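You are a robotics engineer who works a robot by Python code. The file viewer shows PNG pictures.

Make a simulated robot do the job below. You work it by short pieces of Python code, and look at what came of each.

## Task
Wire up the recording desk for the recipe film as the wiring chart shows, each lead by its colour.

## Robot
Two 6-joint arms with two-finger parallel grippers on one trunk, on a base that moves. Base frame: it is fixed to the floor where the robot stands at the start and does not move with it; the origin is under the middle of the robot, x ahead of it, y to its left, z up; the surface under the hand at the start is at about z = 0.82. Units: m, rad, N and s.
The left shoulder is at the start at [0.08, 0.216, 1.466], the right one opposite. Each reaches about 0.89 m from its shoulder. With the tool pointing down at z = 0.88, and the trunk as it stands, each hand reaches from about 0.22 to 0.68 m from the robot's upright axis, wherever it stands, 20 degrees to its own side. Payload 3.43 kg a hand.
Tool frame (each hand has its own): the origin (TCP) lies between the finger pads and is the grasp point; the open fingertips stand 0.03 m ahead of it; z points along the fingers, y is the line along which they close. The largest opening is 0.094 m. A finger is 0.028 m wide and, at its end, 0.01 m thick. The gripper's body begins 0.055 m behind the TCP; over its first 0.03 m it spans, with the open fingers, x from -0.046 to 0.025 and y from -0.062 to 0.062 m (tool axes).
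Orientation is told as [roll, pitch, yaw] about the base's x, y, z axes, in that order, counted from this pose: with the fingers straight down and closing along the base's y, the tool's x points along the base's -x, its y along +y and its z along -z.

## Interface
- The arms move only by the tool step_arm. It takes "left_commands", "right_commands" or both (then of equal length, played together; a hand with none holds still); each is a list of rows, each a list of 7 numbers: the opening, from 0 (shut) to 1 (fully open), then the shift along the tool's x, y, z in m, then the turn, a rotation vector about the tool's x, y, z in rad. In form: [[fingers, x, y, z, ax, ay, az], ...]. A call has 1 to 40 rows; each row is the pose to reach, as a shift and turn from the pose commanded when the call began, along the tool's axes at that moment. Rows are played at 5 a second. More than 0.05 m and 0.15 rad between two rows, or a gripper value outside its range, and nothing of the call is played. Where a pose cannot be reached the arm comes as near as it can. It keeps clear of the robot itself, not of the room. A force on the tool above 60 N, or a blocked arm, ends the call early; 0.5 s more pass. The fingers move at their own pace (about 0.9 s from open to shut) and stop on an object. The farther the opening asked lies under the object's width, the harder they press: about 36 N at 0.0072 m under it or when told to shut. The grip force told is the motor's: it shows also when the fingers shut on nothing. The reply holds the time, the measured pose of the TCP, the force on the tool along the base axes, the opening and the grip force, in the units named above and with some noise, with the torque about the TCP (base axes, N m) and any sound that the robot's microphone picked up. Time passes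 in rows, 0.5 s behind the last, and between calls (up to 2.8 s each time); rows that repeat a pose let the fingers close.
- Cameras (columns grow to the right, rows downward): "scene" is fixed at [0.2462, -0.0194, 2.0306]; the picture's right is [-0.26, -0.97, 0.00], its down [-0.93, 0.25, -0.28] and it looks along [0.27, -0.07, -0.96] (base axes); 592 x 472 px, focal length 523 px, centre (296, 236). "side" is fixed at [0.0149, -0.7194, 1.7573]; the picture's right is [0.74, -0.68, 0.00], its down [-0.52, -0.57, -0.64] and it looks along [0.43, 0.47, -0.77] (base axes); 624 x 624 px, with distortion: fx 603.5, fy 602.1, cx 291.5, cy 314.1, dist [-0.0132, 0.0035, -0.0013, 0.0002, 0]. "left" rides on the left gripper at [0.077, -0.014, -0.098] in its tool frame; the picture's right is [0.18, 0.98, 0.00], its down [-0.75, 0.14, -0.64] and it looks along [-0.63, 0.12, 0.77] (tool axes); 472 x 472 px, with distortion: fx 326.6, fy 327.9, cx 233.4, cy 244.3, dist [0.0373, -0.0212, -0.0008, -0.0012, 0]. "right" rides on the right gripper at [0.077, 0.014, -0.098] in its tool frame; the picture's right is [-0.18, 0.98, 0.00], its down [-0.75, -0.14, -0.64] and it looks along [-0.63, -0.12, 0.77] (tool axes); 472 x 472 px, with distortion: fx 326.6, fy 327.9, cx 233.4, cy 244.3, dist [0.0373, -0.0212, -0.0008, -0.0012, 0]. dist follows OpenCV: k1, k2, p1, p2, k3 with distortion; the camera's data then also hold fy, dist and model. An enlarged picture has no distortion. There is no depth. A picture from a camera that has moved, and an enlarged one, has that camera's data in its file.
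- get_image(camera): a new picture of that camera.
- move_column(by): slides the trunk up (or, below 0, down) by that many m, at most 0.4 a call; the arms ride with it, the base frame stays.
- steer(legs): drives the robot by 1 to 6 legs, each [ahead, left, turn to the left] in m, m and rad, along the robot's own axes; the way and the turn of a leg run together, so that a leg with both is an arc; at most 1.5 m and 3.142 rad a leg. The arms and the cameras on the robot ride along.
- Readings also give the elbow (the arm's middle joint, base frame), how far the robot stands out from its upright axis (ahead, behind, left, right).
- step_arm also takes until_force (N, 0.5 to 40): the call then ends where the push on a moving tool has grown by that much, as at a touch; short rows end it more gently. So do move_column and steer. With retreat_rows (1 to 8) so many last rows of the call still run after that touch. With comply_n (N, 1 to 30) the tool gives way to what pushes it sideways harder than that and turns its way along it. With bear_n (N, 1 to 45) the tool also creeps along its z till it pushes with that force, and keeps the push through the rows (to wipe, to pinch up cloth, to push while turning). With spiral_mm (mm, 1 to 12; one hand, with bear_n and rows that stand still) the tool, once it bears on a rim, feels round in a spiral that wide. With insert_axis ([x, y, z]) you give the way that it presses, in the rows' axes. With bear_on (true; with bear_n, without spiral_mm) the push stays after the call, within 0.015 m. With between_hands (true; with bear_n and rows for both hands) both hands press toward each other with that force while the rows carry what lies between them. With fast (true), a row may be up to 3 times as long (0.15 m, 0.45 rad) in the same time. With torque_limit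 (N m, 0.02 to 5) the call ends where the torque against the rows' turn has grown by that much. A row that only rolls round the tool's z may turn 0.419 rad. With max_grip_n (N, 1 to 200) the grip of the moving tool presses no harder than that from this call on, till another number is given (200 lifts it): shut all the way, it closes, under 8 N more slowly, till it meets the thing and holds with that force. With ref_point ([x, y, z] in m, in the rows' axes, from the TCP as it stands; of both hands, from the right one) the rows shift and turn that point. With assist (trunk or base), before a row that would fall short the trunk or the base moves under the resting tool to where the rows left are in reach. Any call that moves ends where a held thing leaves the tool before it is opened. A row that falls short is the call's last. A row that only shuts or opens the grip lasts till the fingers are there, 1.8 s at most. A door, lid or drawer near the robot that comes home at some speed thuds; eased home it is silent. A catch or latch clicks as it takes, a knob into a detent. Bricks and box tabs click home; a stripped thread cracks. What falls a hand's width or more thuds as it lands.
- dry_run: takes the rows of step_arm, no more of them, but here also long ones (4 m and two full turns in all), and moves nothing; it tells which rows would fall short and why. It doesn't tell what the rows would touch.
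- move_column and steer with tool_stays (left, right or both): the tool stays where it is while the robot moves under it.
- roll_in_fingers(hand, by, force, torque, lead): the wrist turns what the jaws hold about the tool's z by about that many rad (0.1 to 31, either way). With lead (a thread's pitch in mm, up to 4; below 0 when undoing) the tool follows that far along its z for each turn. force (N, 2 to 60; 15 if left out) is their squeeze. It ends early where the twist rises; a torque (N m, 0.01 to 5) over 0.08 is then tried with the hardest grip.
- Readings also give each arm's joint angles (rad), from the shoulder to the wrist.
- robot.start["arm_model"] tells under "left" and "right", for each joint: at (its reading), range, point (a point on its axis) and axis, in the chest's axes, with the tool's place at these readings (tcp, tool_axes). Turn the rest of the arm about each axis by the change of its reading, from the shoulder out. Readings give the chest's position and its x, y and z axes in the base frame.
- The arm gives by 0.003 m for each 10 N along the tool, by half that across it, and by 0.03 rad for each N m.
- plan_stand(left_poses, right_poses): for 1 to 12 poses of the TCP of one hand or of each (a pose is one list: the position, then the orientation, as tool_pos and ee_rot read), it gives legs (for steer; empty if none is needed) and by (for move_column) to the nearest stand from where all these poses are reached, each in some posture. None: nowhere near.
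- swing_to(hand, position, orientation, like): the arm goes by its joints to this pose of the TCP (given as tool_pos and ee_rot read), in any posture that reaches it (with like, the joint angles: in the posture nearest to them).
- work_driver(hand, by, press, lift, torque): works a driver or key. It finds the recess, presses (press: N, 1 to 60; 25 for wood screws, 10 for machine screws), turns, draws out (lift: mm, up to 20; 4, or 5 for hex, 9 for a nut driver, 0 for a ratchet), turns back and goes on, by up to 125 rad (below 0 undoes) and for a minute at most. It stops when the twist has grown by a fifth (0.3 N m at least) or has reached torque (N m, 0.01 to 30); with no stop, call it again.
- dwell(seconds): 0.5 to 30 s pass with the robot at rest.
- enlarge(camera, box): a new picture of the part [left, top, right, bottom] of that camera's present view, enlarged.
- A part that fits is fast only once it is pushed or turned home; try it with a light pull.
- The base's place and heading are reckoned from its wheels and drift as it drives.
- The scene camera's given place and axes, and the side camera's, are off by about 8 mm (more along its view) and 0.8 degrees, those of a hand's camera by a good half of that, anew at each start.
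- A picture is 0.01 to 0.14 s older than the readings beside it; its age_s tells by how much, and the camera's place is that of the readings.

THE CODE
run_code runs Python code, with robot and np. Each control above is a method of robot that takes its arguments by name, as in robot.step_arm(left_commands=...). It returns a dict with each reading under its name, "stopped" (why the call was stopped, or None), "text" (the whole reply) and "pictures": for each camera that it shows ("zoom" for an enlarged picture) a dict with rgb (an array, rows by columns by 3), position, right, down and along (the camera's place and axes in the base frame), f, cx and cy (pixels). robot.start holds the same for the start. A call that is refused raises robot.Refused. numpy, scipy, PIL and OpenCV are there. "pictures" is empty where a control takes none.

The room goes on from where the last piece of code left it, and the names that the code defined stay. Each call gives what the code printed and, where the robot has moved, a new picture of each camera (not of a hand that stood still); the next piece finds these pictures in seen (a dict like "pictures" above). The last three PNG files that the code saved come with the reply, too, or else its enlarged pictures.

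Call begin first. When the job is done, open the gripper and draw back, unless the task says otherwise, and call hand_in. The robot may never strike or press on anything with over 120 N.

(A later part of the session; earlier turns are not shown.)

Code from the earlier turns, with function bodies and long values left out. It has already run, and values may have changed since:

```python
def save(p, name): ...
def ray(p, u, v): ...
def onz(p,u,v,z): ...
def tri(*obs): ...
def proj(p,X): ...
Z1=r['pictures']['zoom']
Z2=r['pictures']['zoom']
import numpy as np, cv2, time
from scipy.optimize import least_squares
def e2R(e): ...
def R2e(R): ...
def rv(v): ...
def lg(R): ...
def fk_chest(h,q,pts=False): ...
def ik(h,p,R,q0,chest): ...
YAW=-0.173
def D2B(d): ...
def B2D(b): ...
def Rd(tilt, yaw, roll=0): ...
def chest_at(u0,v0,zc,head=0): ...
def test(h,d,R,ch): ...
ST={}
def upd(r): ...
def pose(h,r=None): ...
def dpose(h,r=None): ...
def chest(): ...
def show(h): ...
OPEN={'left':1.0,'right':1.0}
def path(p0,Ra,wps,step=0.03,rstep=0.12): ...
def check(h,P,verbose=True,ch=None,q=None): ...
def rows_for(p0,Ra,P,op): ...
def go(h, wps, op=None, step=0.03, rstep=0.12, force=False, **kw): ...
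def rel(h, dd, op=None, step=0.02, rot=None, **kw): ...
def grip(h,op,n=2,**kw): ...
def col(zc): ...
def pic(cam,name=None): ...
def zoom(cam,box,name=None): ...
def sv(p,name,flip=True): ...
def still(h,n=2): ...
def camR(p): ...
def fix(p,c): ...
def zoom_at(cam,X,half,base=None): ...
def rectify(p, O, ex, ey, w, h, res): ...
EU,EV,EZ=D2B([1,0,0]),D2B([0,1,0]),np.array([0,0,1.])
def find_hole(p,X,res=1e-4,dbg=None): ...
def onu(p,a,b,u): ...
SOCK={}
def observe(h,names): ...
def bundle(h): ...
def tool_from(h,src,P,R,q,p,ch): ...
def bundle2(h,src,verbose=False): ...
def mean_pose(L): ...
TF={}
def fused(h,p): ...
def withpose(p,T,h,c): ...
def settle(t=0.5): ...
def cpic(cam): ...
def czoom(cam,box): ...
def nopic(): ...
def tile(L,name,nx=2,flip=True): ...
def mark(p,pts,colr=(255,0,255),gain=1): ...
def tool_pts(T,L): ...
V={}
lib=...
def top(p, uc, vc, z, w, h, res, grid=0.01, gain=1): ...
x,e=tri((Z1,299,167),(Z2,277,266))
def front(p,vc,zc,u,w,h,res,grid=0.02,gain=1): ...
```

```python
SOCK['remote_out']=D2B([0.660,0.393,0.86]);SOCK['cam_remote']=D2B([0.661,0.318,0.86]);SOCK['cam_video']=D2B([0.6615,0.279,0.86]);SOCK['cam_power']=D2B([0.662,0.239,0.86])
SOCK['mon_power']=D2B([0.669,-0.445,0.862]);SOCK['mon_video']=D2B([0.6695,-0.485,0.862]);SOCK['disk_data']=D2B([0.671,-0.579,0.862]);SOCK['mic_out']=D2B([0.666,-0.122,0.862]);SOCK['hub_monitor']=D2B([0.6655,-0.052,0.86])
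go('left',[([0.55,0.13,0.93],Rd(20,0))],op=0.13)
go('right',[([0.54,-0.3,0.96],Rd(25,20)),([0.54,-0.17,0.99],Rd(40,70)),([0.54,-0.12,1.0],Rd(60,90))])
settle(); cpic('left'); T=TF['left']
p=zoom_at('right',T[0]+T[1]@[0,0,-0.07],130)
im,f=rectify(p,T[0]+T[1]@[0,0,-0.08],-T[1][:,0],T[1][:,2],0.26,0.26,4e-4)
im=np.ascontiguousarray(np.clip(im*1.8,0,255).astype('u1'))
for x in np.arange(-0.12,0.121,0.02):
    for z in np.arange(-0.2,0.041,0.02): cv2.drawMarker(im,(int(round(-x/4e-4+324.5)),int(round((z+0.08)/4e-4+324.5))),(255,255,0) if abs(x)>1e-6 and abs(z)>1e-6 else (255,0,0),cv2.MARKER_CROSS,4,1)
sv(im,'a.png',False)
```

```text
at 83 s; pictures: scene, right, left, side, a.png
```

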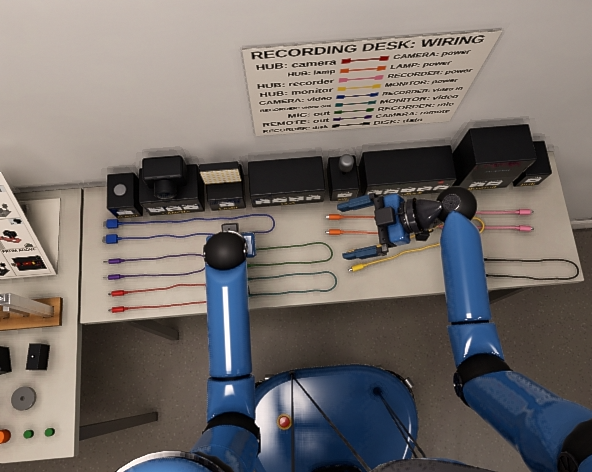

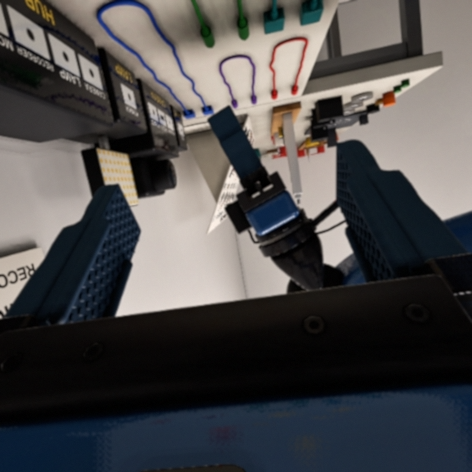

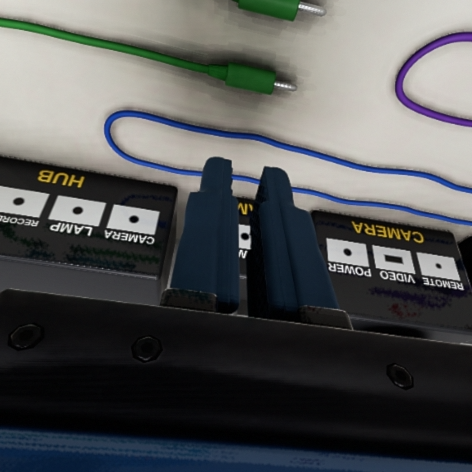

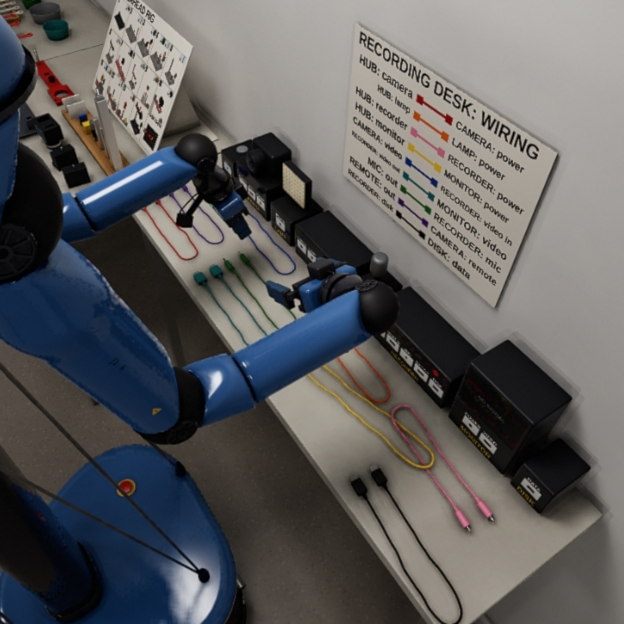

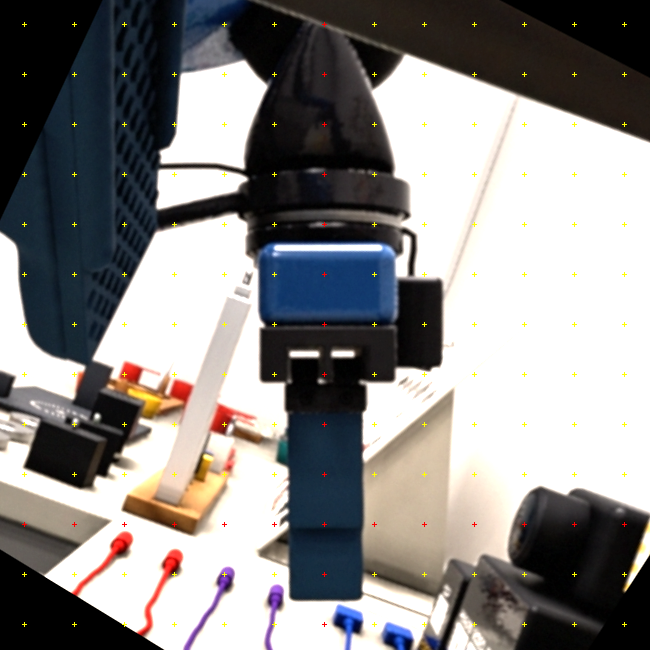

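```python
V['R4']=cpic('right')
pz=zoom_at('right',D2B([0.67,0.28,0.94]),40); sz=zoom('scene',[135,150,205,206])
go('right',[([0.54,-0.2,0.99],Rd(40,70)),([0.54,-0.32,0.95],Rd(25,20)),([0.55,-0.41,0.92],Rd(10,0))])
settle()
V['R5']=cpic('right')
a=zoom_at('right',D2B([0.57,-0.36,0.828]),50); b=zoom_at('right',D2B([0.565,-0.45,0.828]),50)
tile([a,b],'a.png'); tile([pz,sz['rgb'][::-1,::-1]],'b.png')
```

```text
at 87 s; pictures: scene, right, side, a.png, b.png
```

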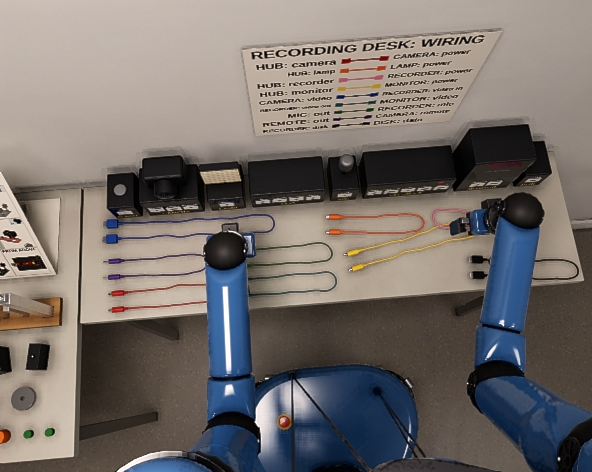

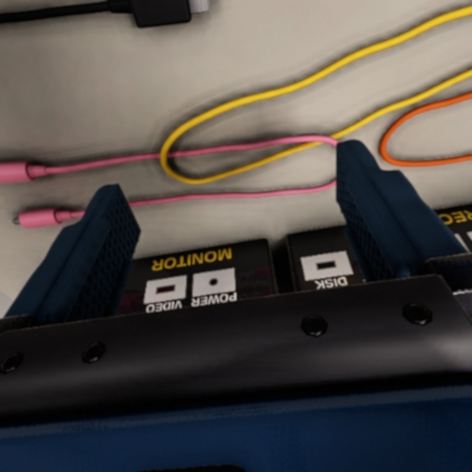

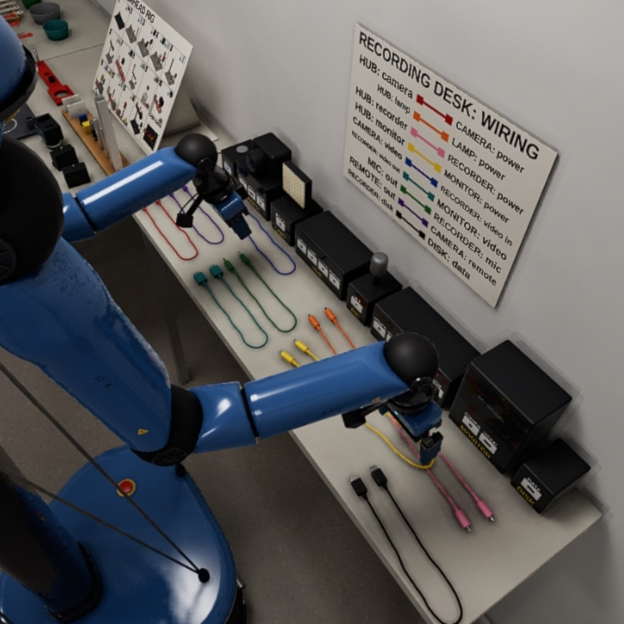

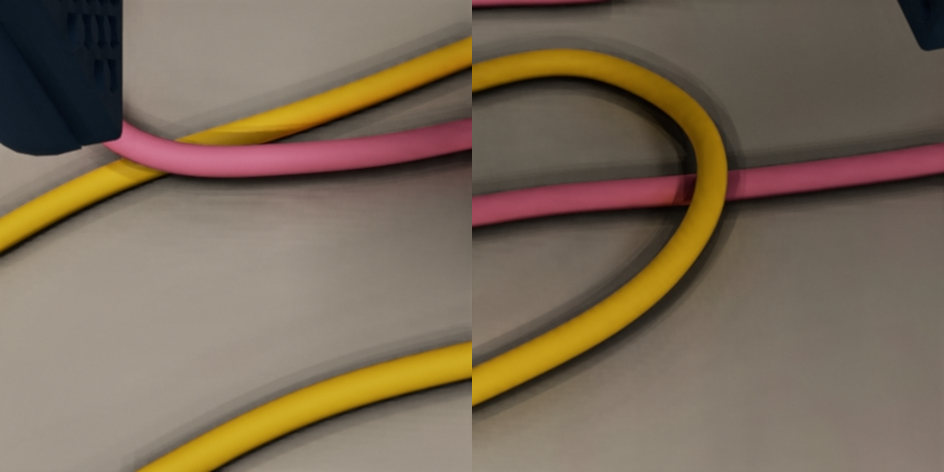

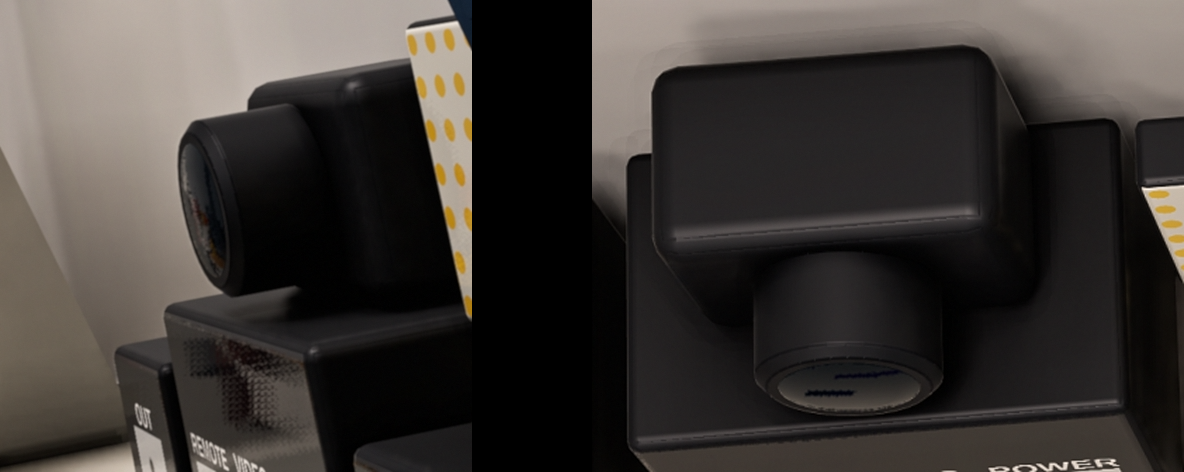

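```python
o,r=ray(pz,471-203,471-205); print('lens front',B2D(o+r*(0.279-o@EV)/(r@EV)))
x,e=tri((Z1,67,131),(Z2,100,-8)); print('mic head',B2D(x),e)
go('left',[([0.54,0.13,0.95],Rd(20,-40)),([0.54,0.13,0.95],Rd(10,-90))],op=0.3)
go('right',[([0.54,-0.32,0.95],Rd(25,20)),([0.54,-0.2,0.99],Rd(40,70)),([0.54,-0.12,1.0],Rd(60,90))])
settle(); cpic('left'); T=TF['left']
p=zoom_at('right',T[0]+T[1]@[0,0,-0.07],110)
im,f=rectify(p,T[0]+T[1]@[-0.025,0,-0.06],-T[1][:,1],T[1][:,2],0.2,0.2,4e-4)
im=np.ascontiguousarray(np.clip(im*1.8,0,255).astype('u1'))
for x in np.arange(-0.08,0.081,0.02):
    for z in np.arange(-0.14,0.041,0.02): cv2.drawMarker(im,(int(round(-x/4e-4+249.5)),int(round((z+0.06)/4e-4+249.5))),(255,255,0) if abs(x)>1e-6 and abs(z)>1e-6 else (255,0,0),cv2.MARKER_CROSS,4,1)
sv(im,'a.png',False)
```

```text
lens front [0.6632 0.279  0.9484]
mic head [ 0.7106 -0.1285  0.9459] [0.0098, 0.0098]
at 94 s; pictures: scene, right, left, side, a.png
```

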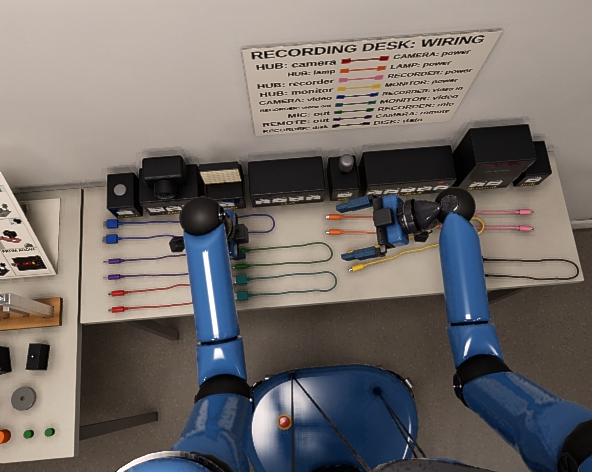

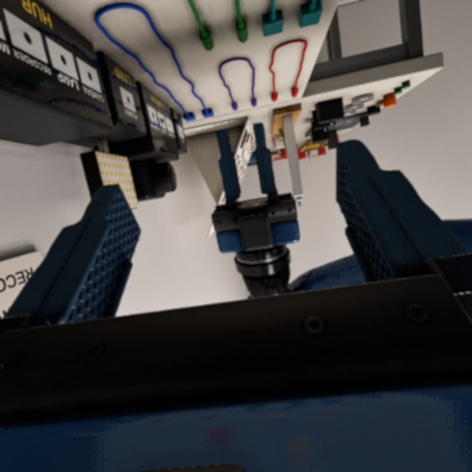

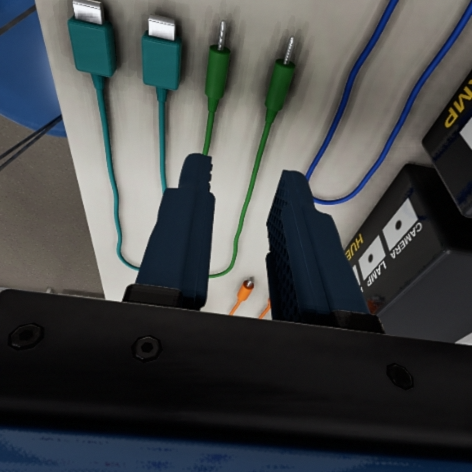

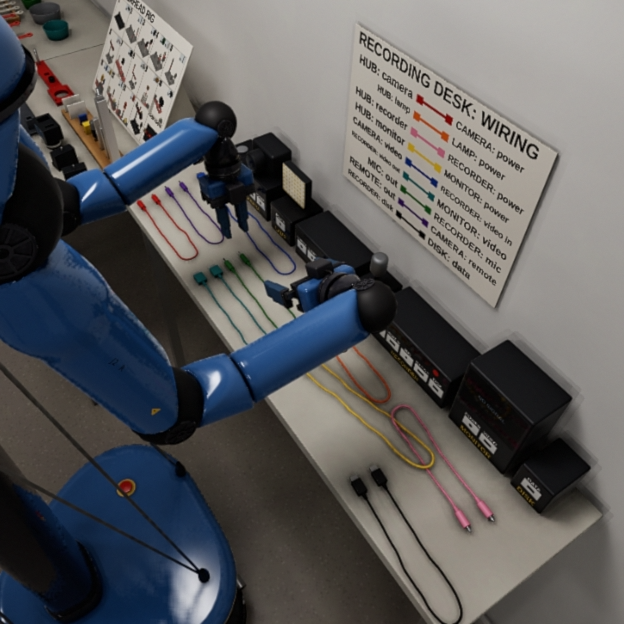

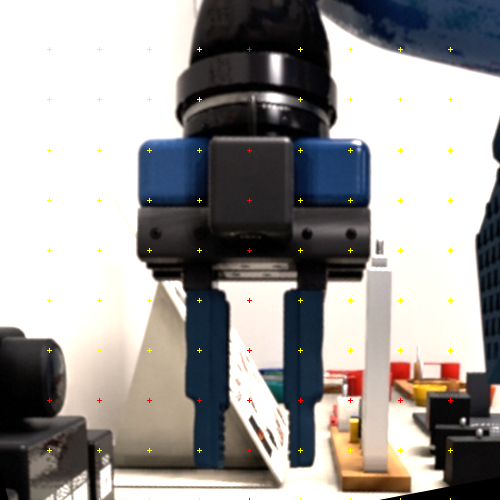

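```python
lib = r'''
from scipy.ndimage import map_coordinates, distance_transform_edt
from scipy.spatial import ConvexHull
def uf(v): return 0.6648-0.0115*v
DEV={'remote':(0.360,0.424,0.900,0),'camera':(0.213,0.345,0.917,0),'lens':(0.255,0.303,0.975,0),'camtop':(0.235,0.325,0.985,0.028),'lamp':(0.11,0.195,0.897,0),'lamphead':(0.11,0.195,0.99,0.025),'hub':(-0.083,0.097,0.899,0),'mic':(-0.16,-0.093,0.897,0),'michead':(-0.146,-0.108,0.975,0.022),'rec':(-0.385,-0.172,0.908,0),'mon':(-0.533,-0.398,0.99,0),'disk':(-0.612,-0.547,0.898,0),'wall':(-2,2,3,0.09)}
ZT=0.824
def boxpts(x,y,z,s=0.008):
    ax=[np.linspace(a,b,max(2,int(np.ceil(abs(b-a)/s))+1)) for a,b in (x,y,z)]
    return np.stack(np.meshgrid(*ax,indexing='ij'),-1).reshape(-1,3)
def hand_pts(h,w):
    cy=0.016 if h=='right' else -0.016; G={}
    G['finger']=np.vstack([boxpts((-.014,.014),(s*w/2,s*(w/2+t)),z) for s in(-1,1) for t,z in((0.010,(0,.03)),(0.016,(-.055,0)))])
    G['body']=np.vstack([boxpts((-.026,.026),(-.047,.047),(-.105,-.055)),boxpts((-.047,-.025),(-.017,.017),(-.1,-.058)),boxpts((-.034,.034),(-.034,.034),(-.16,-.105),0.012),boxpts((-.045,.045),(-.045,.045),(-.25,-.16),0.02)])
    G['cam']=boxpts((.06,.115),(cy-.026,cy+.026),(-.135,-.08),0.012)
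    return G
def clearance(h,p,R,w):
    out=[]
    for g,X in hand_pts(h,w).items():
        Y=B2D(p+X@R.T); out.append((round(float(Y[:,2].min()-ZT),4),g,'table'))
        for k,(v0,v1,zt,du) in DEV.items():
            d=np.stack([uf(Y[:,1])+du-Y[:,0],np.maximum(v0-Y[:,1],Y[:,1]-v1),Y[:,2]-zt],1)
            dd=np.where((d>0).any(1),np.linalg.norm(np.maximum(d,0),axis=1),d.max(1))
            out.append((round(float(dd.min()),4),g,k))
    return sorted(out)
SHAPE={'barrel':dict(kind='cyl',L=0.026,W=0.013,H=0.013,pin=0.010,pr=0.00275),'jack':dict(kind='cyl',L=0.026,W=0.011,H=0.011,pin=0.013,pr=0.00175),'hdmi':dict(kind='box',L=0.026,W=0.021,H=0.011,pin=0.009,pw=0.014,ph=0.0045),'usb':dict(kind='box',L=0.026,W=0.016,H=0.009,pin=0.012,pw=0.012,ph=0.0045)}
TYPE={'red':'barrel','orange':'barrel','pink':'barrel','yellow':'barrel','green':'jack','purple':'jack','blue':'hdmi','teal':'hdmi','black':'usb'}
HUE={'red':(0,14),'orange':(18,13),'pink':(342,18),'yellow':(44,12),'green':(118,28),'purple':(275,25),'blue':(222,14),'teal':(183,16)}
def cmask(rgb,colr):
    a=cv2.GaussianBlur(rgb,(0,0),0.8); hsv=cv2.cvtColor(a.astype('f4')/255,cv2.COLOR_RGB2HSV)
    if colr=='black':
        ref=np.percentile(hsv[...,2],85); return hsv[...,2]<0.25*ref
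    h0,dh=HUE[colr]; d=np.abs((hsv[...,0]-h0+180)%360-180)
    smin={'pink':0.33,'orange':0.55,'yellow':0.55,'red':0.55}.get(colr,0.42)
    m=((d<dh)&(hsv[...,1]>smin)&(hsv[...,2]>0.05)).astype('u1')
    m=cv2.morphologyEx(m,cv2.MORPH_CLOSE,np.ones((3,3),'u1'))
    n,lab,stt,_=cv2.connectedComponentsWithStats(1-m,connectivity=4)
    for i in range(1,n):
        if stt[i][4]<600: m[lab==i]=1
    return m>0
def ring(x,r,n=48):
    t=np.arange(n)*2*np.pi/n; return np.stack([np.full(n,x),r*np.cos(t),r*np.sin(t)],1)
def unit_body(S):
    # returns points as (frac of L, frac of W, frac of H) + metric offset
    b=0.0008
    if S['kind']=='cyl':
        U=np.vstack([ring(x,0.5) for x in(0,0,-1,-1)]); O=np.vstack([ring(0,-b),ring(-b,0),ring(b,0),ring(0,-b)])
    else:
        b=0.0012; U=[];O=[]
        for x,sx in((0,1),(-1,-1)):
            for sy in(-1,1):
                for sz in(-1,1):
                    for n in [(1,0,0),(0,1,0),(0,0,1),(.707,.707,0),(.707,0,.707),(0,.707,.707),(.577,.577,.577)]:
                        U.append((x,sy/2,sz/2)); O.append(b*(np.array(n)-1)*[sx,sy,sz])
        U=np.array(U);O=np.array(O)
    return U,O
def hull_mask(p,X,shape):
    m=np.zeros(shape,'u1'); uv=proj(p,X)
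    cv2.fillConvexPoly(m,cv2.convexHull(np.clip(uv,-5000,5000).astype('i4')),1); return m
def finger_mask(p,w,mar=0.0015):
    m=np.zeros(p['rgb'].shape[:2],'u1')
    if 'T' not in p or w is None: return m
    T=p['T']
    for s in(-1,1):
        for t,z in((0.011,(0,.03+mar)),(0.017,(-.055,0.002))):
            X=boxpts((-.014-mar,.014+mar),(s*(w/2-mar),s*(w/2+t+mar)),z,1); m|=hull_mask(p,T[0]+X@T[1].T,m.shape)
    m|=hull_mask(p,T[0]+boxpts((-.027,.027),(-.048,.048),(-.07,-.053),1)@T[1].T,m.shape)
    return m
def plugR(yaw,pitch=0,roll=0): return rv([0,0,YAW+np.radians(yaw)])@rv([0,-np.radians(pitch),0])@rv([np.radians(roll),0,0])
def fit_plug(views,colr,x0,free=('u','v','yaw'),S=None,prior=None):
    # views: list of (picture, finger opening); x0: dict u,v,z,yaw,pitch (front face centre)
    S=dict(S or SHAPE[TYPE[colr]]); x=dict(dict(pitch=0,roll=0,L=S['L'],W=S['W'],H=S['H']),**x0); U,O=unit_body(S)
    def place(x,U,O):
        d=[x['L'],x['W'],x['W'] if S['kind']=='cyl' else x['H']]
        return D2B([x['u'],x['v'],x['z']])+(U*d+O)@plugR(x['yaw'],x['pitch'],x['roll']).T
    D=[]
    for p,w in views:
        m=cmask(p['rgb'],colr); sd=np.where(m,0.5-distance_transform_edt(m),distance_transform_edt(~m)-0.5); D.append((cv2.GaussianBlur(sd,(0,0),1.0),finger_mask(p,w)))
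    sc=np.array([1 if k in('yaw','pitch','roll') else 1e-3 for k in free])
    for it,fs in enumerate([2,1,0.4,0.2,0.15]):
        C=[]
        for (p,w),(sd,fm) in zip(views,D):
            X=place(x,U,O); uv=proj(p,X); hv=ConvexHull(uv).vertices; UU=[];OO=[]
            mm=np.linalg.norm(X.mean(0)-p['position'])/p['f']*1000
            acc=0
            for a,b in zip(hv,np.roll(hv,-1)):
                l=np.linalg.norm(uv[a]-uv[b])*mm
                while acc<l: t=acc/l; UU.append(U[a]*(1-t)+U[b]*t); OO.append(O[a]*(1-t)+O[b]*t); acc+=0.6
                acc-=l
            UU=np.array(UU);OO=np.array(OO); q=proj(p,place(x,UU,OO))
            tail=place(x,np.tile([-1.,0,0],(96,1)),np.vstack([ring(0,0.0052),ring(-0.02,0.0045)]))
            bad=hull_mask(p,tail,sd.shape)|fm
            if colr=='black':
                bad|=hull_mask(p,place(x,np.zeros((8,3)),boxpts((0,S['pin']),(-S['pw']/2,S['pw']/2),(-S['ph']/2,S['ph']/2),1)),sd.shape)*0
            ok=(q[:,0]>3)&(q[:,1]>3)&(q[:,0]<sd.shape[1]-4)&(q[:,1]<sd.shape[0]-4)
            ok[ok]=bad[q[ok,1].astype(int),q[ok,0].astype(int)]==0
            C.append((UU[ok],OO[ok],mm))
        def res(y):
            xx=dict(x,**dict(zip(free,y*sc))); out=[]
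            for (p,w),(sd,fm),(UU,OO,mm) in zip(views,D,C):
                if len(UU): q=proj(p,place(xx,UU,OO)); out.append(map_coordinates(sd,[q[:,1],q[:,0]],order=1,mode='nearest')*mm)
            for k,(m0,s0) in (prior or {}).items(): out.append(np.full(10,(xx[k]-m0)/s0*0.1))
            return np.concatenate(out)
        y0=np.array([x[k] for k in free])/sc
        def jac(y): return np.stack([(res(y+e)-res(y-e))/0.1 for e in np.eye(len(y))*0.05],1)
        s=least_squares(res,y0,jac=jac,loss='cauchy',f_scale=fs,max_nfev=25); x.update(zip(free,map(float,s.x*sc)))
    x['med']=float(np.median(np.abs(s.fun))); x['inl']=float((np.abs(s.fun)<0.35).mean()); x['n']=len(s.fun)
    ims=[]
    for (p,w),(UU,OO,mm) in zip(views,C):
        im=np.ascontiguousarray(np.clip(p['rgb']*1.3,0,255).astype('u1'))
        if len(UU):
            for a,b in proj(p,place(x,UU,OO)): cv2.circle(im,(int(round(a)),int(round(b))),1,(0,255,255) if colr not in('teal',) else (255,0,0),-1)
        a,b=proj(p,place(x,np.zeros((1,3)),np.array([[S['pin'],0,0]])))[0]; cv2.drawMarker(im,(int(round(a)),int(round(b))),(255,0,255),cv2.MARKER_CROSS,9,1)
        ims.append(im)
    return x,ims
def px(x): print({k:round(v,4) for k,v in x.items()})
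'''
open('lib6.py','w').write(lib); exec(lib)
x,im=fit_plug([(V['L2z'],.094),(V['L1'],.094)],'green',dict(u=0.556,v=0.144,z=0.83,yaw=90),free=('u','v','yaw','z','L','W')); px(x)
x,im2=fit_plug([(V['R2z'],.094),(V['R1'],.094)],'orange',dict(u=0.589,v=-0.083,z=0.83,yaw=87),free=('u','v','yaw','z','L','W')); px(x)
tile([im[0],im2[0]],'a.png')
```

```text
{'pitch': 0, 'roll': 0, 'L': 0.0265, 'W': 0.0118, 'H': 0.011, 'u': 0.5588, 'v': 0.1447, 'z': 0.8248, 'yaw': 90.5731, 'med': 0.0896, 'inl': 0.8819, 'n': 237}
{'pitch': 0, 'roll': 0, 'L': 0.0215, 'W': 0.013, 'H': 0.013, 'u': 0.589, 'v': -0.079, 'z': 0.826, 'yaw': 85.9989, 'med': 0.098, 'inl': 0.7796, 'n': 186}
at 94 s; pictures: a.png
```

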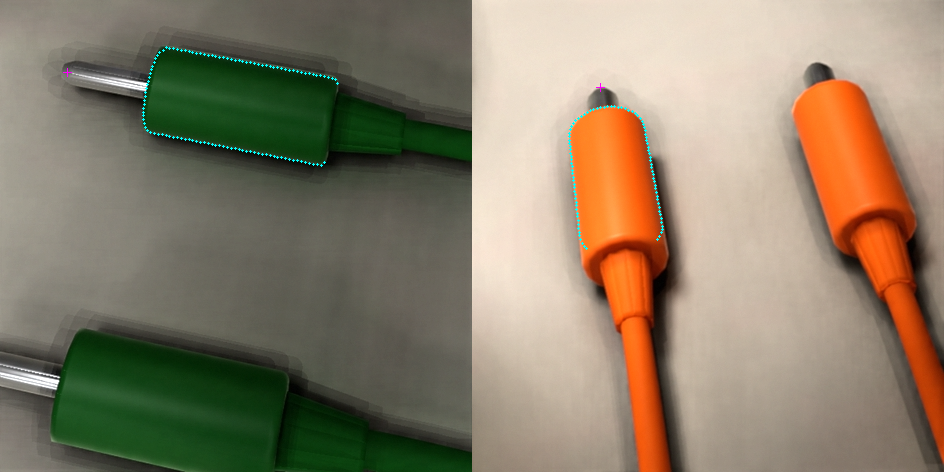

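```python
go('left',[([0.54,0.2,0.97],Rd(15,-45)),([0.52,0.38,0.98],Rd(24,0))],op=0.35)
go('right',[([0.52,-0.2,0.95],Rd(24,90)),([0.465,-0.26,0.89],Rd(24,90))],op=0.3)
LOWC=np.array([0.014,0,0.03])
def touch_table(h):
    r=rel(h,[0,0,-0.045],step=0.002,until_force=3.0); settle(); cpic(h); T=TF[h]
    z=(T[0]+T[1]@LOWC)[2]; print('corner z',z,'F',ST[h+'_mean force']); return z
print(touch_table('right'))
show('right')
rel('right',[0,0,0.04])
col(1.38)
views=[]
X=D2B([0.589,-0.095,0.829])
for d,R in [([0.56,-0.13,0.90],Rd(24,90)),([0.60,-0.04,0.91],Rd(0,80)),([0.62,-0.095,0.92],Rd(10,0)),([0.56,-0.095,0.88],Rd(30,0))]:
    print(clearance('right',D2B(d),R,0.094)[0])
    go('right',[(d,R)],op=1.0); settle(); views.append((zoom_at('right',X,55),ST['right_width']))
x,im=fit_plug(views,'orange',dict(u=0.589,v=-0.083,z=0.829,yaw=86),free=('u','v','yaw','z','L','W')); px(x); tile(im,'a.png')
VO=views
```

```text
STOP stopped in row 21 (right hand): the force on the tool changed by as much as was asked; the commanded pose now lies on the row's line, as far along as the tool got
corner z 0.8204361427326065 F [0.27, -0.47, 0.59]
0.8204361427326065
right uvz [ 0.4646 -0.2604  0.8539] tilt,yaw,roll [23.9 90.4 -0.3] F(desk) [ 1.  -1.   0.8] w 0.0285 g 0.0 q [ 0.16 -0.04  0.    1.54  0.41 -1.56 -1.75] zc 1.4654 stop None
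(0.0429, 'finger', 'table')
(0.0067, 'finger', 'hub')
(0.0262, 'finger', 'hub')
(0.023, 'finger', 'table')
{'pitch': 0, 'roll': 0, 'L': 0.0003, 'W': 0.0125, 'H': 0.013, 'u': 0.5883, 'v': -0.084, 'z': 0.8303, 'yaw': 84.1943, 'med': 0.2056, 'inl': 0.6232, 'n': 138}
at 117 s; pictures: scene, right, left, side, a.png
```

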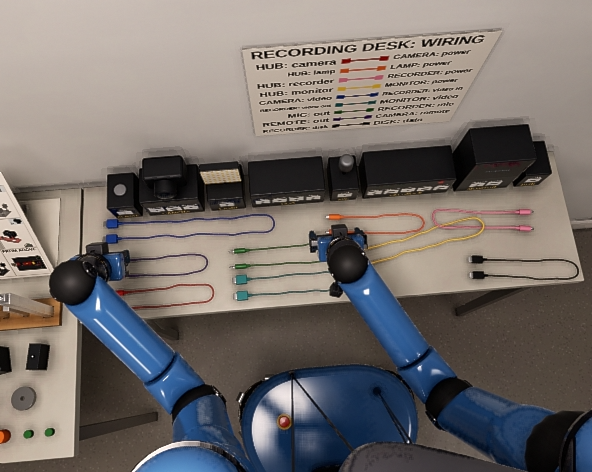

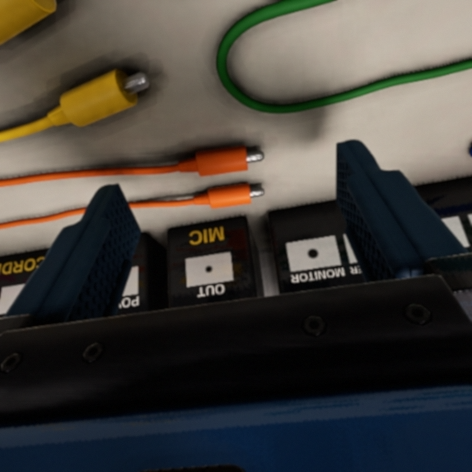

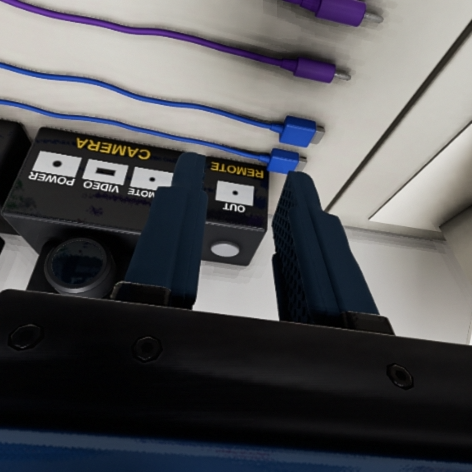

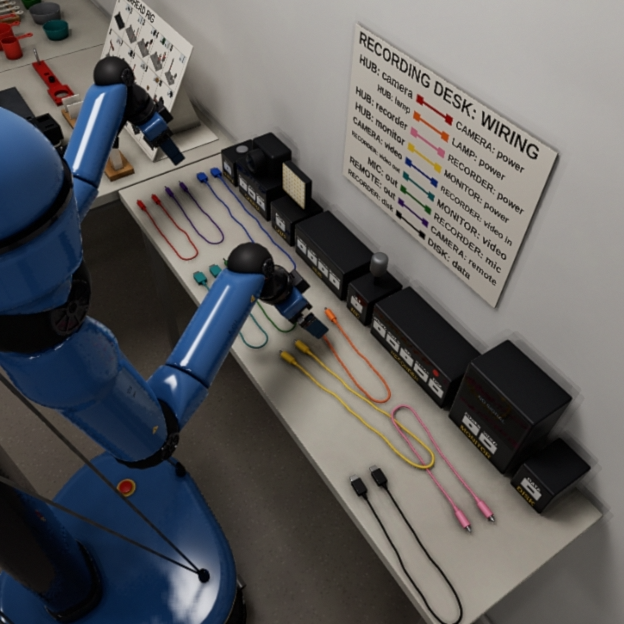

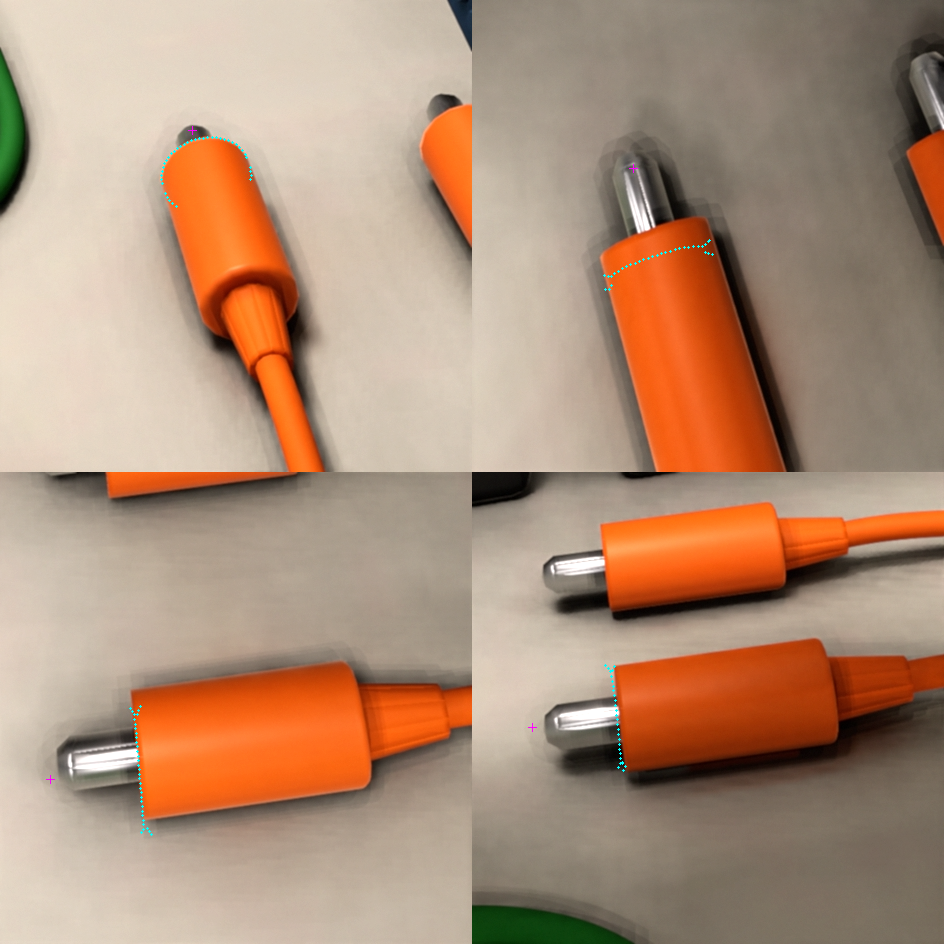

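```python
ZT=0.821
lib = r'''
def unit_body(S):
    b=0.0008
    if S['kind']=='cyl':
        U=np.vstack([ring(x,0.5) for x in(0,0,-1,-1)]); O=np.vstack([ring(0,-0.0002),ring(-0.0002,0),ring(b,0),ring(0,-b)])
    else:
        b=0.0012; U=[];O=[]
        for x,sx in((0,1),(-1,-1)):
            for sy in(-1,1):
                for sz in(-1,1):
                    for n in [(1,0,0),(0,1,0),(0,0,1),(.707,.707,0),(.707,0,.707),(0,.707,.707),(.577,.577,.577)]:
                        U.append((x,sy/2,sz/2)); O.append(b*(np.array(n)-1)*[sx,sy,sz])
        U=np.array(U);O=np.array(O)
    return U,O
def other_pts(h):
    o='left' if h=='right' else 'right'; p,R=pose(o)
    X=np.vstack(list(hand_pts(o,ST[o+'_width']).values()))[::3]; return p+X@R.T
from scipy.spatial import cKDTree
def go(h,wps,op=None,step=0.03,rstep=0.12,minc=0.008,**kw):
    w=max(ST[h+'_width'],0.094*(op or 0))
    p0,Ra=pose(h)
    P=path(p0,Ra,[(D2B(d),R) for d,R in wps],step,rstep)
    if not check(h,P,False):
        check(h,P); raise RuntimeError('path not reachable')
    c0=clearance(h,p0,Ra,w)[0][0]
    c=min(clearance(h,p,R,w)[0] for p,R in P)
    if c[0]<min(minc,c0-0.0005): raise RuntimeError('too close %s'%(c,))
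    tr=cKDTree(other_pts(h)); X=np.vstack(list(hand_pts(h,w).values()))[::3]
    d=min(tr.query(p+X@R.T)[0].min() for p,R in P)
    if d<0.025: raise RuntimeError('near other hand %.3f'%d)
    if op is not None: OPEN[h]=op
    while P:
        p0,Ra=pose(h)
        part,P=P[:40],P[40:]
        r=upd(robot.step_arm(**{h+'_commands':rows_for(p0,Ra,part,OPEN[h])},**kw))
        if r['stopped']:
            print('STOP',r['stopped'])
            if 'until_force' not in kw: raise RuntimeError('stopped')
            break
    return r
'''
open('lib7.py','w').write(lib); exec(lib)
x,im=fit_plug(VO,'orange',dict(u=0.589,v=-0.083,z=0.829,yaw=86),free=('u','v','yaw','z','pitch')); px(x)
x,im=fit_plug(VO,'orange',x,free=('u','v','yaw','z','pitch','W','L'),prior={'L':(0.026,0.001)}); px(x);tile(im,'a.png')
for vw in VO:
    y,_=fit_plug([vw],'orange',x,free=('u','v','yaw')); px(y)
```

```text
{'pitch': 1.2707, 'roll': 0, 'L': 0.026, 'W': 0.013, 'H': 0.013, 'u': 0.5887, 'v': -0.0842, 'z': 0.8296, 'yaw': 86.458, 'med': 0.3276, 'inl': 0.5094, 'n': 479}
{'pitch': 1.1431, 'roll': 0, 'L': 0.0261, 'W': 0.0136, 'H': 0.013, 'u': 0.589, 'v': -0.0842, 'z': 0.829, 'yaw': 86.3708, 'med': 0.4209, 'inl': 0.4669, 'n': 499}
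{'pitch': 1.1431, 'roll': 0, 'L': 0.0261, 'W': 0.0136, 'H': 0.013, 'u': 0.5892, 'v': -0.0822, 'z': 0.829, 'yaw': 83.7908, 'med': 0.3137, 'inl': 0.5225, 'n': 111}
{'pitch': 1.1431, 'roll': 0, 'L': 0.0261, 'W': 0.0136, 'H': 0.013, 'u': 0.5893, 'v': -0.0812, 'z': 0.829, 'yaw': 85.8759, 'med': 0.0296, 'inl': 0.8881, 'n': 134}
{'pitch': 1.1431, 'roll': 0, 'L': 0.0261, 'W': 0.0136, 'H': 0.013, 'u': 0.5907, 'v': -0.0842, 'z': 0.829, 'yaw': 86.0302, 'med': 0.0816, 'inl': 0.6131, 'n': 137}
{'pitch': 1.1431, 'roll': 0, 'L': 0.0261, 'W': 0.0136, 'H': 0.013, 'u': 0.589, 'v': -0.0847, 'z': 0.829, 'yaw': 82.9219, 'med': 0.2605, 'inl': 0.6102, 'n': 118}
at 117 s; pictures: a.png
```

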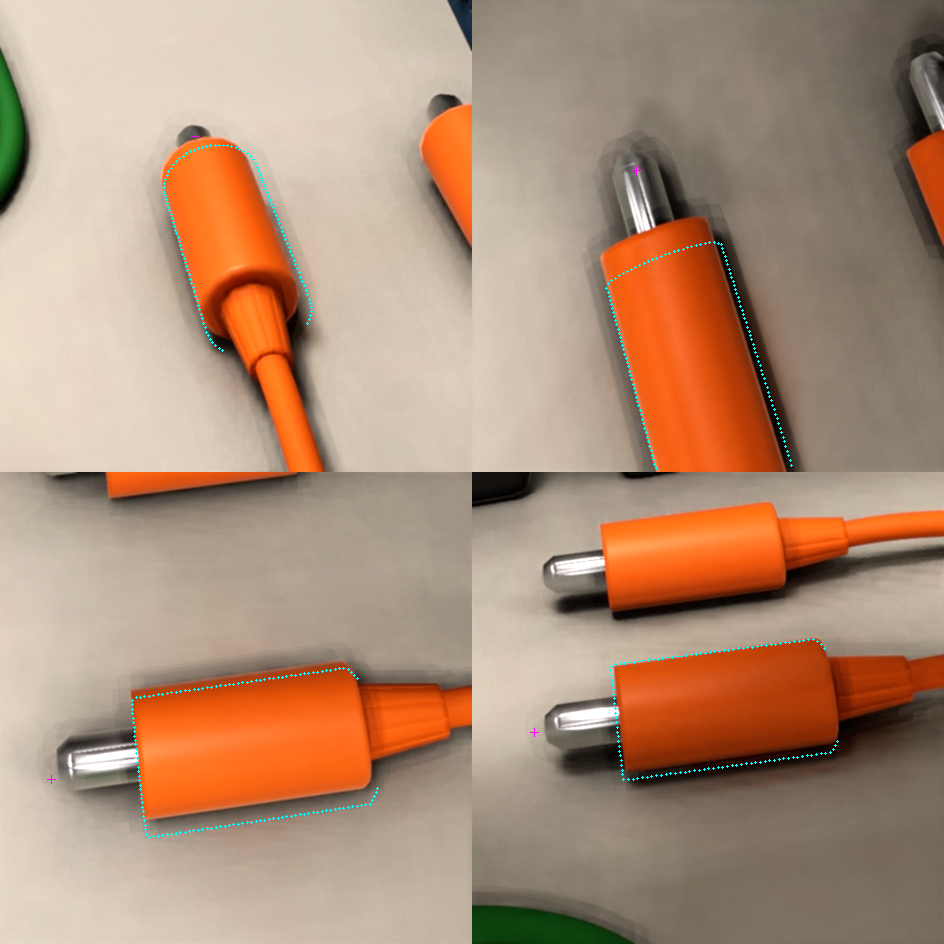

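```python
def view_pose(Xd,tilt,yaw,dist,ang=0):
    # TCP pose such that Xd lies 'dist' beyond the fingertip corner along the line of sight
    R=Rd(tilt,yaw); pt=np.array([0.014-0.5*dist+ang,0,0.03+0.86*dist])
    return B2D(D2B(Xd)-R@pt),R
def gather(h,Xd,L):
    out=[]
    for t,y,dist,ang in L:
        d,R=view_pose(Xd,t,y,dist,ang)
        try: go(h,[(d,R)],op=1.0,minc=0.02)
        except RuntimeError as e: print('skip',t,y,e); continue
        settle(); p=zoom_at(h,D2B(Xd),60)
        if p is not None: out.append((p,ST[h+'_width']))
    return out
col(1.42)
VY=gather('right',[0.545,-0.122,0.828],[(24,0,0.06,0),(5,0,0.05,0.02),(10,45,0.05,0),(24,90,0.06,0),(5,90,0.04,0.02),(10,130,0.05,0.02),(24,70,0.10,0),(20,-10,0.10,0),(20,-45,0.06,0),(24,-90,0.06,0),(5,-90,0.04,0.02),(20,-30,0.08,0)])
go('right',[([0.52,-0.35,0.97],Rd(24,0))])
VG=gather('left',[0.52,0.131,0.827],[(24,0,0.06,0),(5,0,0.05,0.02),(10,45,0.05,0),(24,90,0.06,0),(5,90,0.04,0.02),(10,120,0.05,0.02),(24,70,0.10,0),(20,-10,0.10,0),(20,-45,0.06,0),(24,-90,0.06,0),(5,-90,0.04,0.02),(20,-30,0.08,0)])
print(len(VY),len(VG))
tile([cv2.resize(v[0]['rgb'],(157,157),interpolation=cv2.INTER_AREA) for v in VY+VG],'a.png',6)
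```

```text
12 12
at 174 s; pictures: scene, right, left, side, a.png
```

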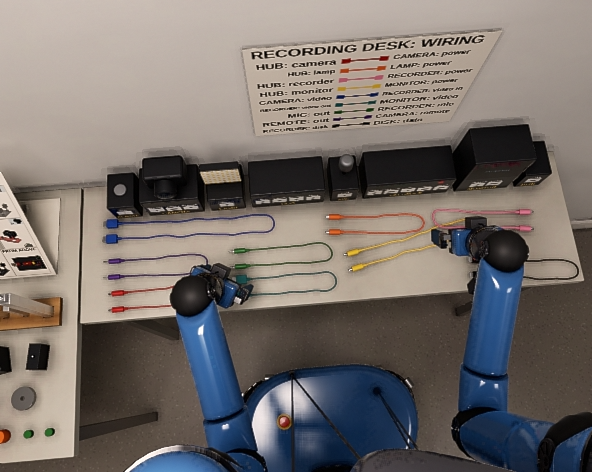

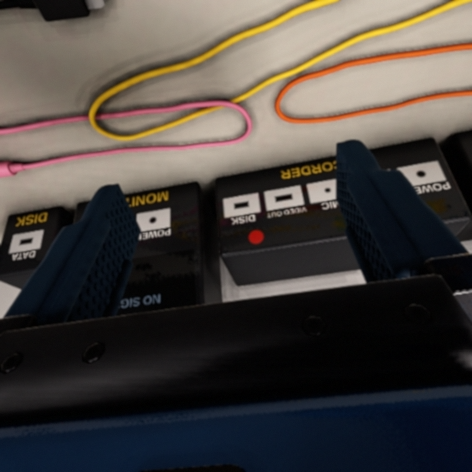

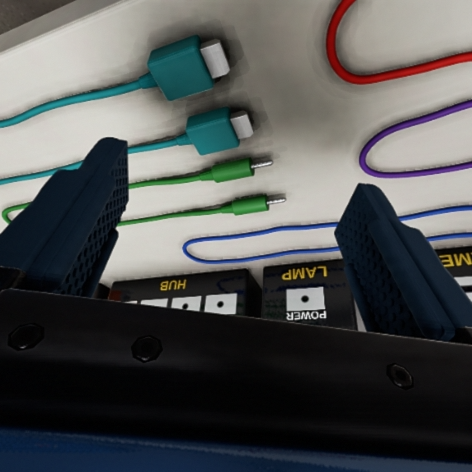

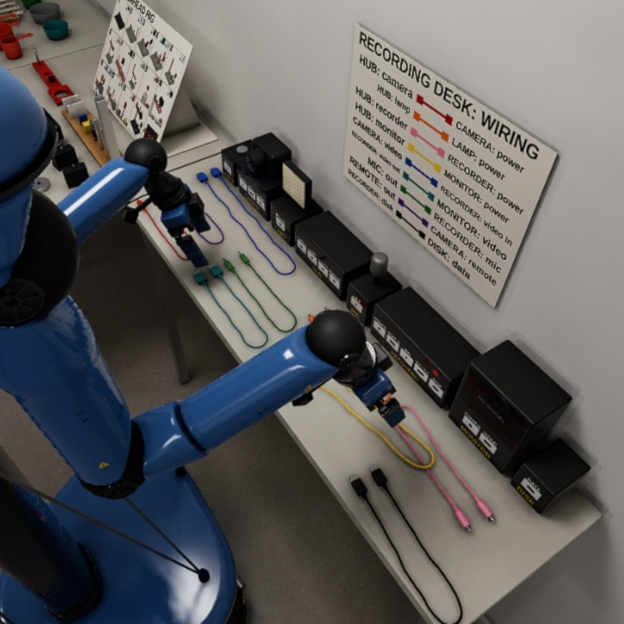

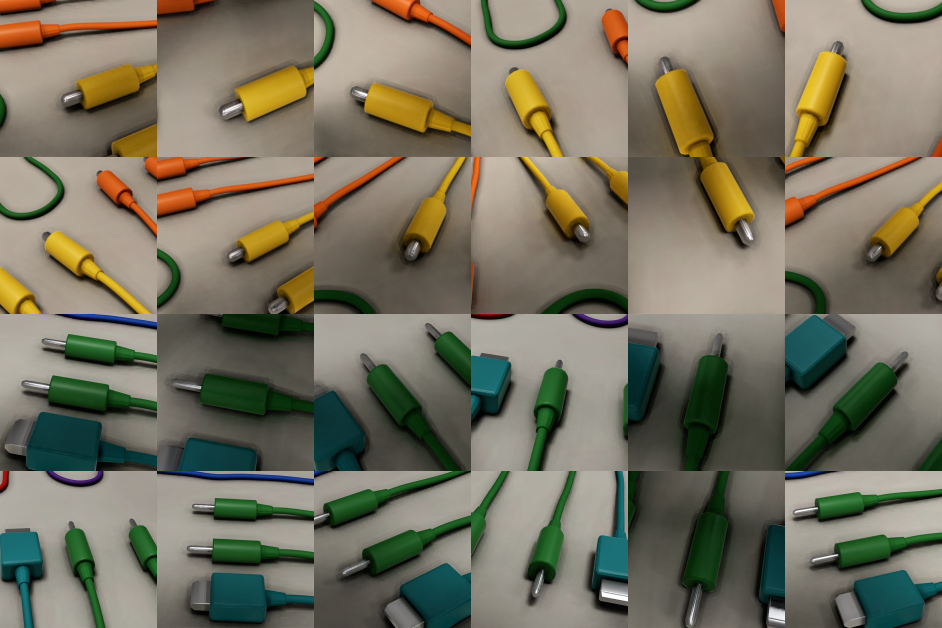

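```python
lib = r'''
def zax(colr): return ZT+SHAPE[TYPE[colr]]['H']/2
def blobs(p,colr,uc,vc,w=0.1,h=0.1,z=None,fw=None):
    z=z or zax(colr); res=4e-4; S=SHAPE[TYPE[colr]]
    m=cmask(p['rgb'],colr)&(finger_mask(p,fw)==0)
    q=dict(p); q['rgb']=(m*255).astype('u1'); im,f=rectify(q,D2B([uc,vc,z]),-EV,-EU,w,h,res); m=(im>127).astype('u1')
    k=int(S['W']*0.78/res)|1; o=cv2.morphologyEx(m,cv2.MORPH_OPEN,cv2.getStructuringElement(cv2.MORPH_ELLIPSE,(k,k)))
    n,lab,stt,cen=cv2.connectedComponentsWithStats(o); out=[]
    for i in range(1,n):
        if stt[i][4]*res*res<0.5*S['L']*S['W']: continue
        c=B2D(f(*cen[i])); mk=(lab==i).astype('u1')
        rg=(cv2.dilate(mk,cv2.getStructuringElement(cv2.MORPH_ELLIPSE,(51,51)))>0)&(cv2.dilate(mk,np.ones((9,9),'u1'))==0)&(m>0)
        yaw=None
        if rg.sum()>20:
            jj,ii=np.nonzero(rg); t=B2D(f(ii.mean(),jj.mean())); yaw=np.degrees(np.arctan2(c[1]-t[1],c[0]-t[0]))
        out.append((np.hypot(c[0]-uc,c[1]-vc),c,yaw))
    return sorted(out,key=lambda a:a[0])
def from_centre(c,yaw,L=0.026): return dict(u=c[0]+L/2*np.cos(np.radians(yaw)),v=c[1]+L/2*np.sin(np.radians(yaw)),z=c[2],yaw=yaw)
def centre(x): return B2D(D2B([x['u'],x['v'],x['z']])-plugR(x['yaw'],x.get('pitch',0))[:,0]*x.get('L',0.026)/2)
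'''
open('lib8.py','w').write(lib); exec(lib)
def percam(views,colr,c0,yaw0,S=None):
    out=[]
    for p,w in views:
        b=blobs(p,colr,c0[0],c0[1],0.07,0.07,z=c0[2])
        x,im=fit_plug([(p,w)],colr,from_centre(b[0][1],yaw0),free=('u','v','yaw'),S=S)
        x,im=fit_plug([(p,w)],colr,x,free=('u','v','yaw','W'),S=S)
        print(centre(x),'yaw %.1f W %.4f med %.3f inl %.2f'%(x['yaw'],x['W'],x['med'],x['inl'])); out.append(x)
    return out
XY=percam(VY,'yellow',[0.538,-0.133,0.8275],103); print()
XG=percam(VG,'green',[0.52,0.131,0.8265],90); print()
XO=percam(VO,'orange',[0.589,-0.095,0.8275],86)
```

```text
[ 0.5356 -0.1346  0.8275] yaw 101.5 W 0.0146 med 0.049 inl 0.84
[ 0.5362 -0.1352  0.8275] yaw 101.7 W 0.0132 med 0.025 inl 0.93
[ 0.534  -0.1328  0.8275] yaw 101.7 W 0.0138 med 0.064 inl 0.85
[ 0.5339 -0.1327  0.8275] yaw 101.7 W 0.0129 med 0.058 inl 0.99
[ 0.5347 -0.1321  0.8275] yaw 101.9 W 0.0134 med 0.086 inl 0.80
[ 0.5325 -0.1329  0.8275] yaw 101.9 W 0.0131 med 0.027 inl 0.89
[ 0.5335 -0.1327  0.8275] yaw 101.4 W 0.0137 med 0.082 inl 0.87
[ 0.5343 -0.1346  0.8275] yaw 101.4 W 0.0139 med 0.062 inl 0.86
[ 0.5351 -0.1364  0.8275] yaw 101.2 W 0.0133 med 0.079 inl 0.74
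[ 0.5348 -0.1361  0.8275] yaw 102.3 W 0.0155 med 0.123 inl 0.63
[ 0.5334 -0.137   0.8275] yaw 101.7 W 0.0139 med 0.042 inl 0.85
[ 0.5355 -0.1359  0.8275] yaw 101.4 W 0.0136 med 0.095 inl 0.79

[0.5202 0.1305 0.8265] yaw 90.8 W 0.0118 med 0.019 inl 0.99
[0.5193 0.1305 0.8265] yaw 90.7 W 0.0120 med 0.022 inl 0.98
[0.5201 0.1296 0.8265] yaw 90.8 W 0.0119 med 0.034 inl 0.92
[0.5214 0.1303 0.8265] yaw 90.3 W 0.0112 med 0.052 inl 0.95
[0.521  0.1304 0.8265] yaw 89.9 W 0.0120 med 0.059 inl 0.93
[0.5216 0.1307 0.8265] yaw 90.6 W 0.0119 med 0.045 inl 0.96
[0.5206 0.1296 0.8265] yaw 90.5 W 0.0113 med 0.033 inl 1.00
[0.5191 0.1301 0.8265] yaw 90.7 W 0.0119 med 0.045 inl 1.00
[0.5187 0.1311 0.8265] yaw 90.4 W 0.0118 med 0.018 inl 0.87
[0.5205 0.1323 0.8265] yaw 90.5 W 0.0110 med 0.074 inl 0.77
[0.5197 0.1312 0.8265] yaw 90.3 W 0.0120 med 0.069 inl 0.93
[0.519  0.1312 0.8265] yaw 90.7 W 0.0119 med 0.020 inl 0.93

[ 0.5882 -0.0933  0.8275] yaw 86.0 W 0.0129 med 0.045 inl 1.00
[ 0.5882 -0.094   0.8275] yaw 85.9 W 0.0133 med 0.018 inl 0.98
[ 0.5899 -0.0971  0.8275] yaw 85.7 W 0.0129 med 0.025 inl 1.00
[ 0.5892 -0.0977  0.8275] yaw 85.0 W 0.0145 med 0.067 inl 0.86
at 174 s; pictures: none, as the robot has not moved
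```

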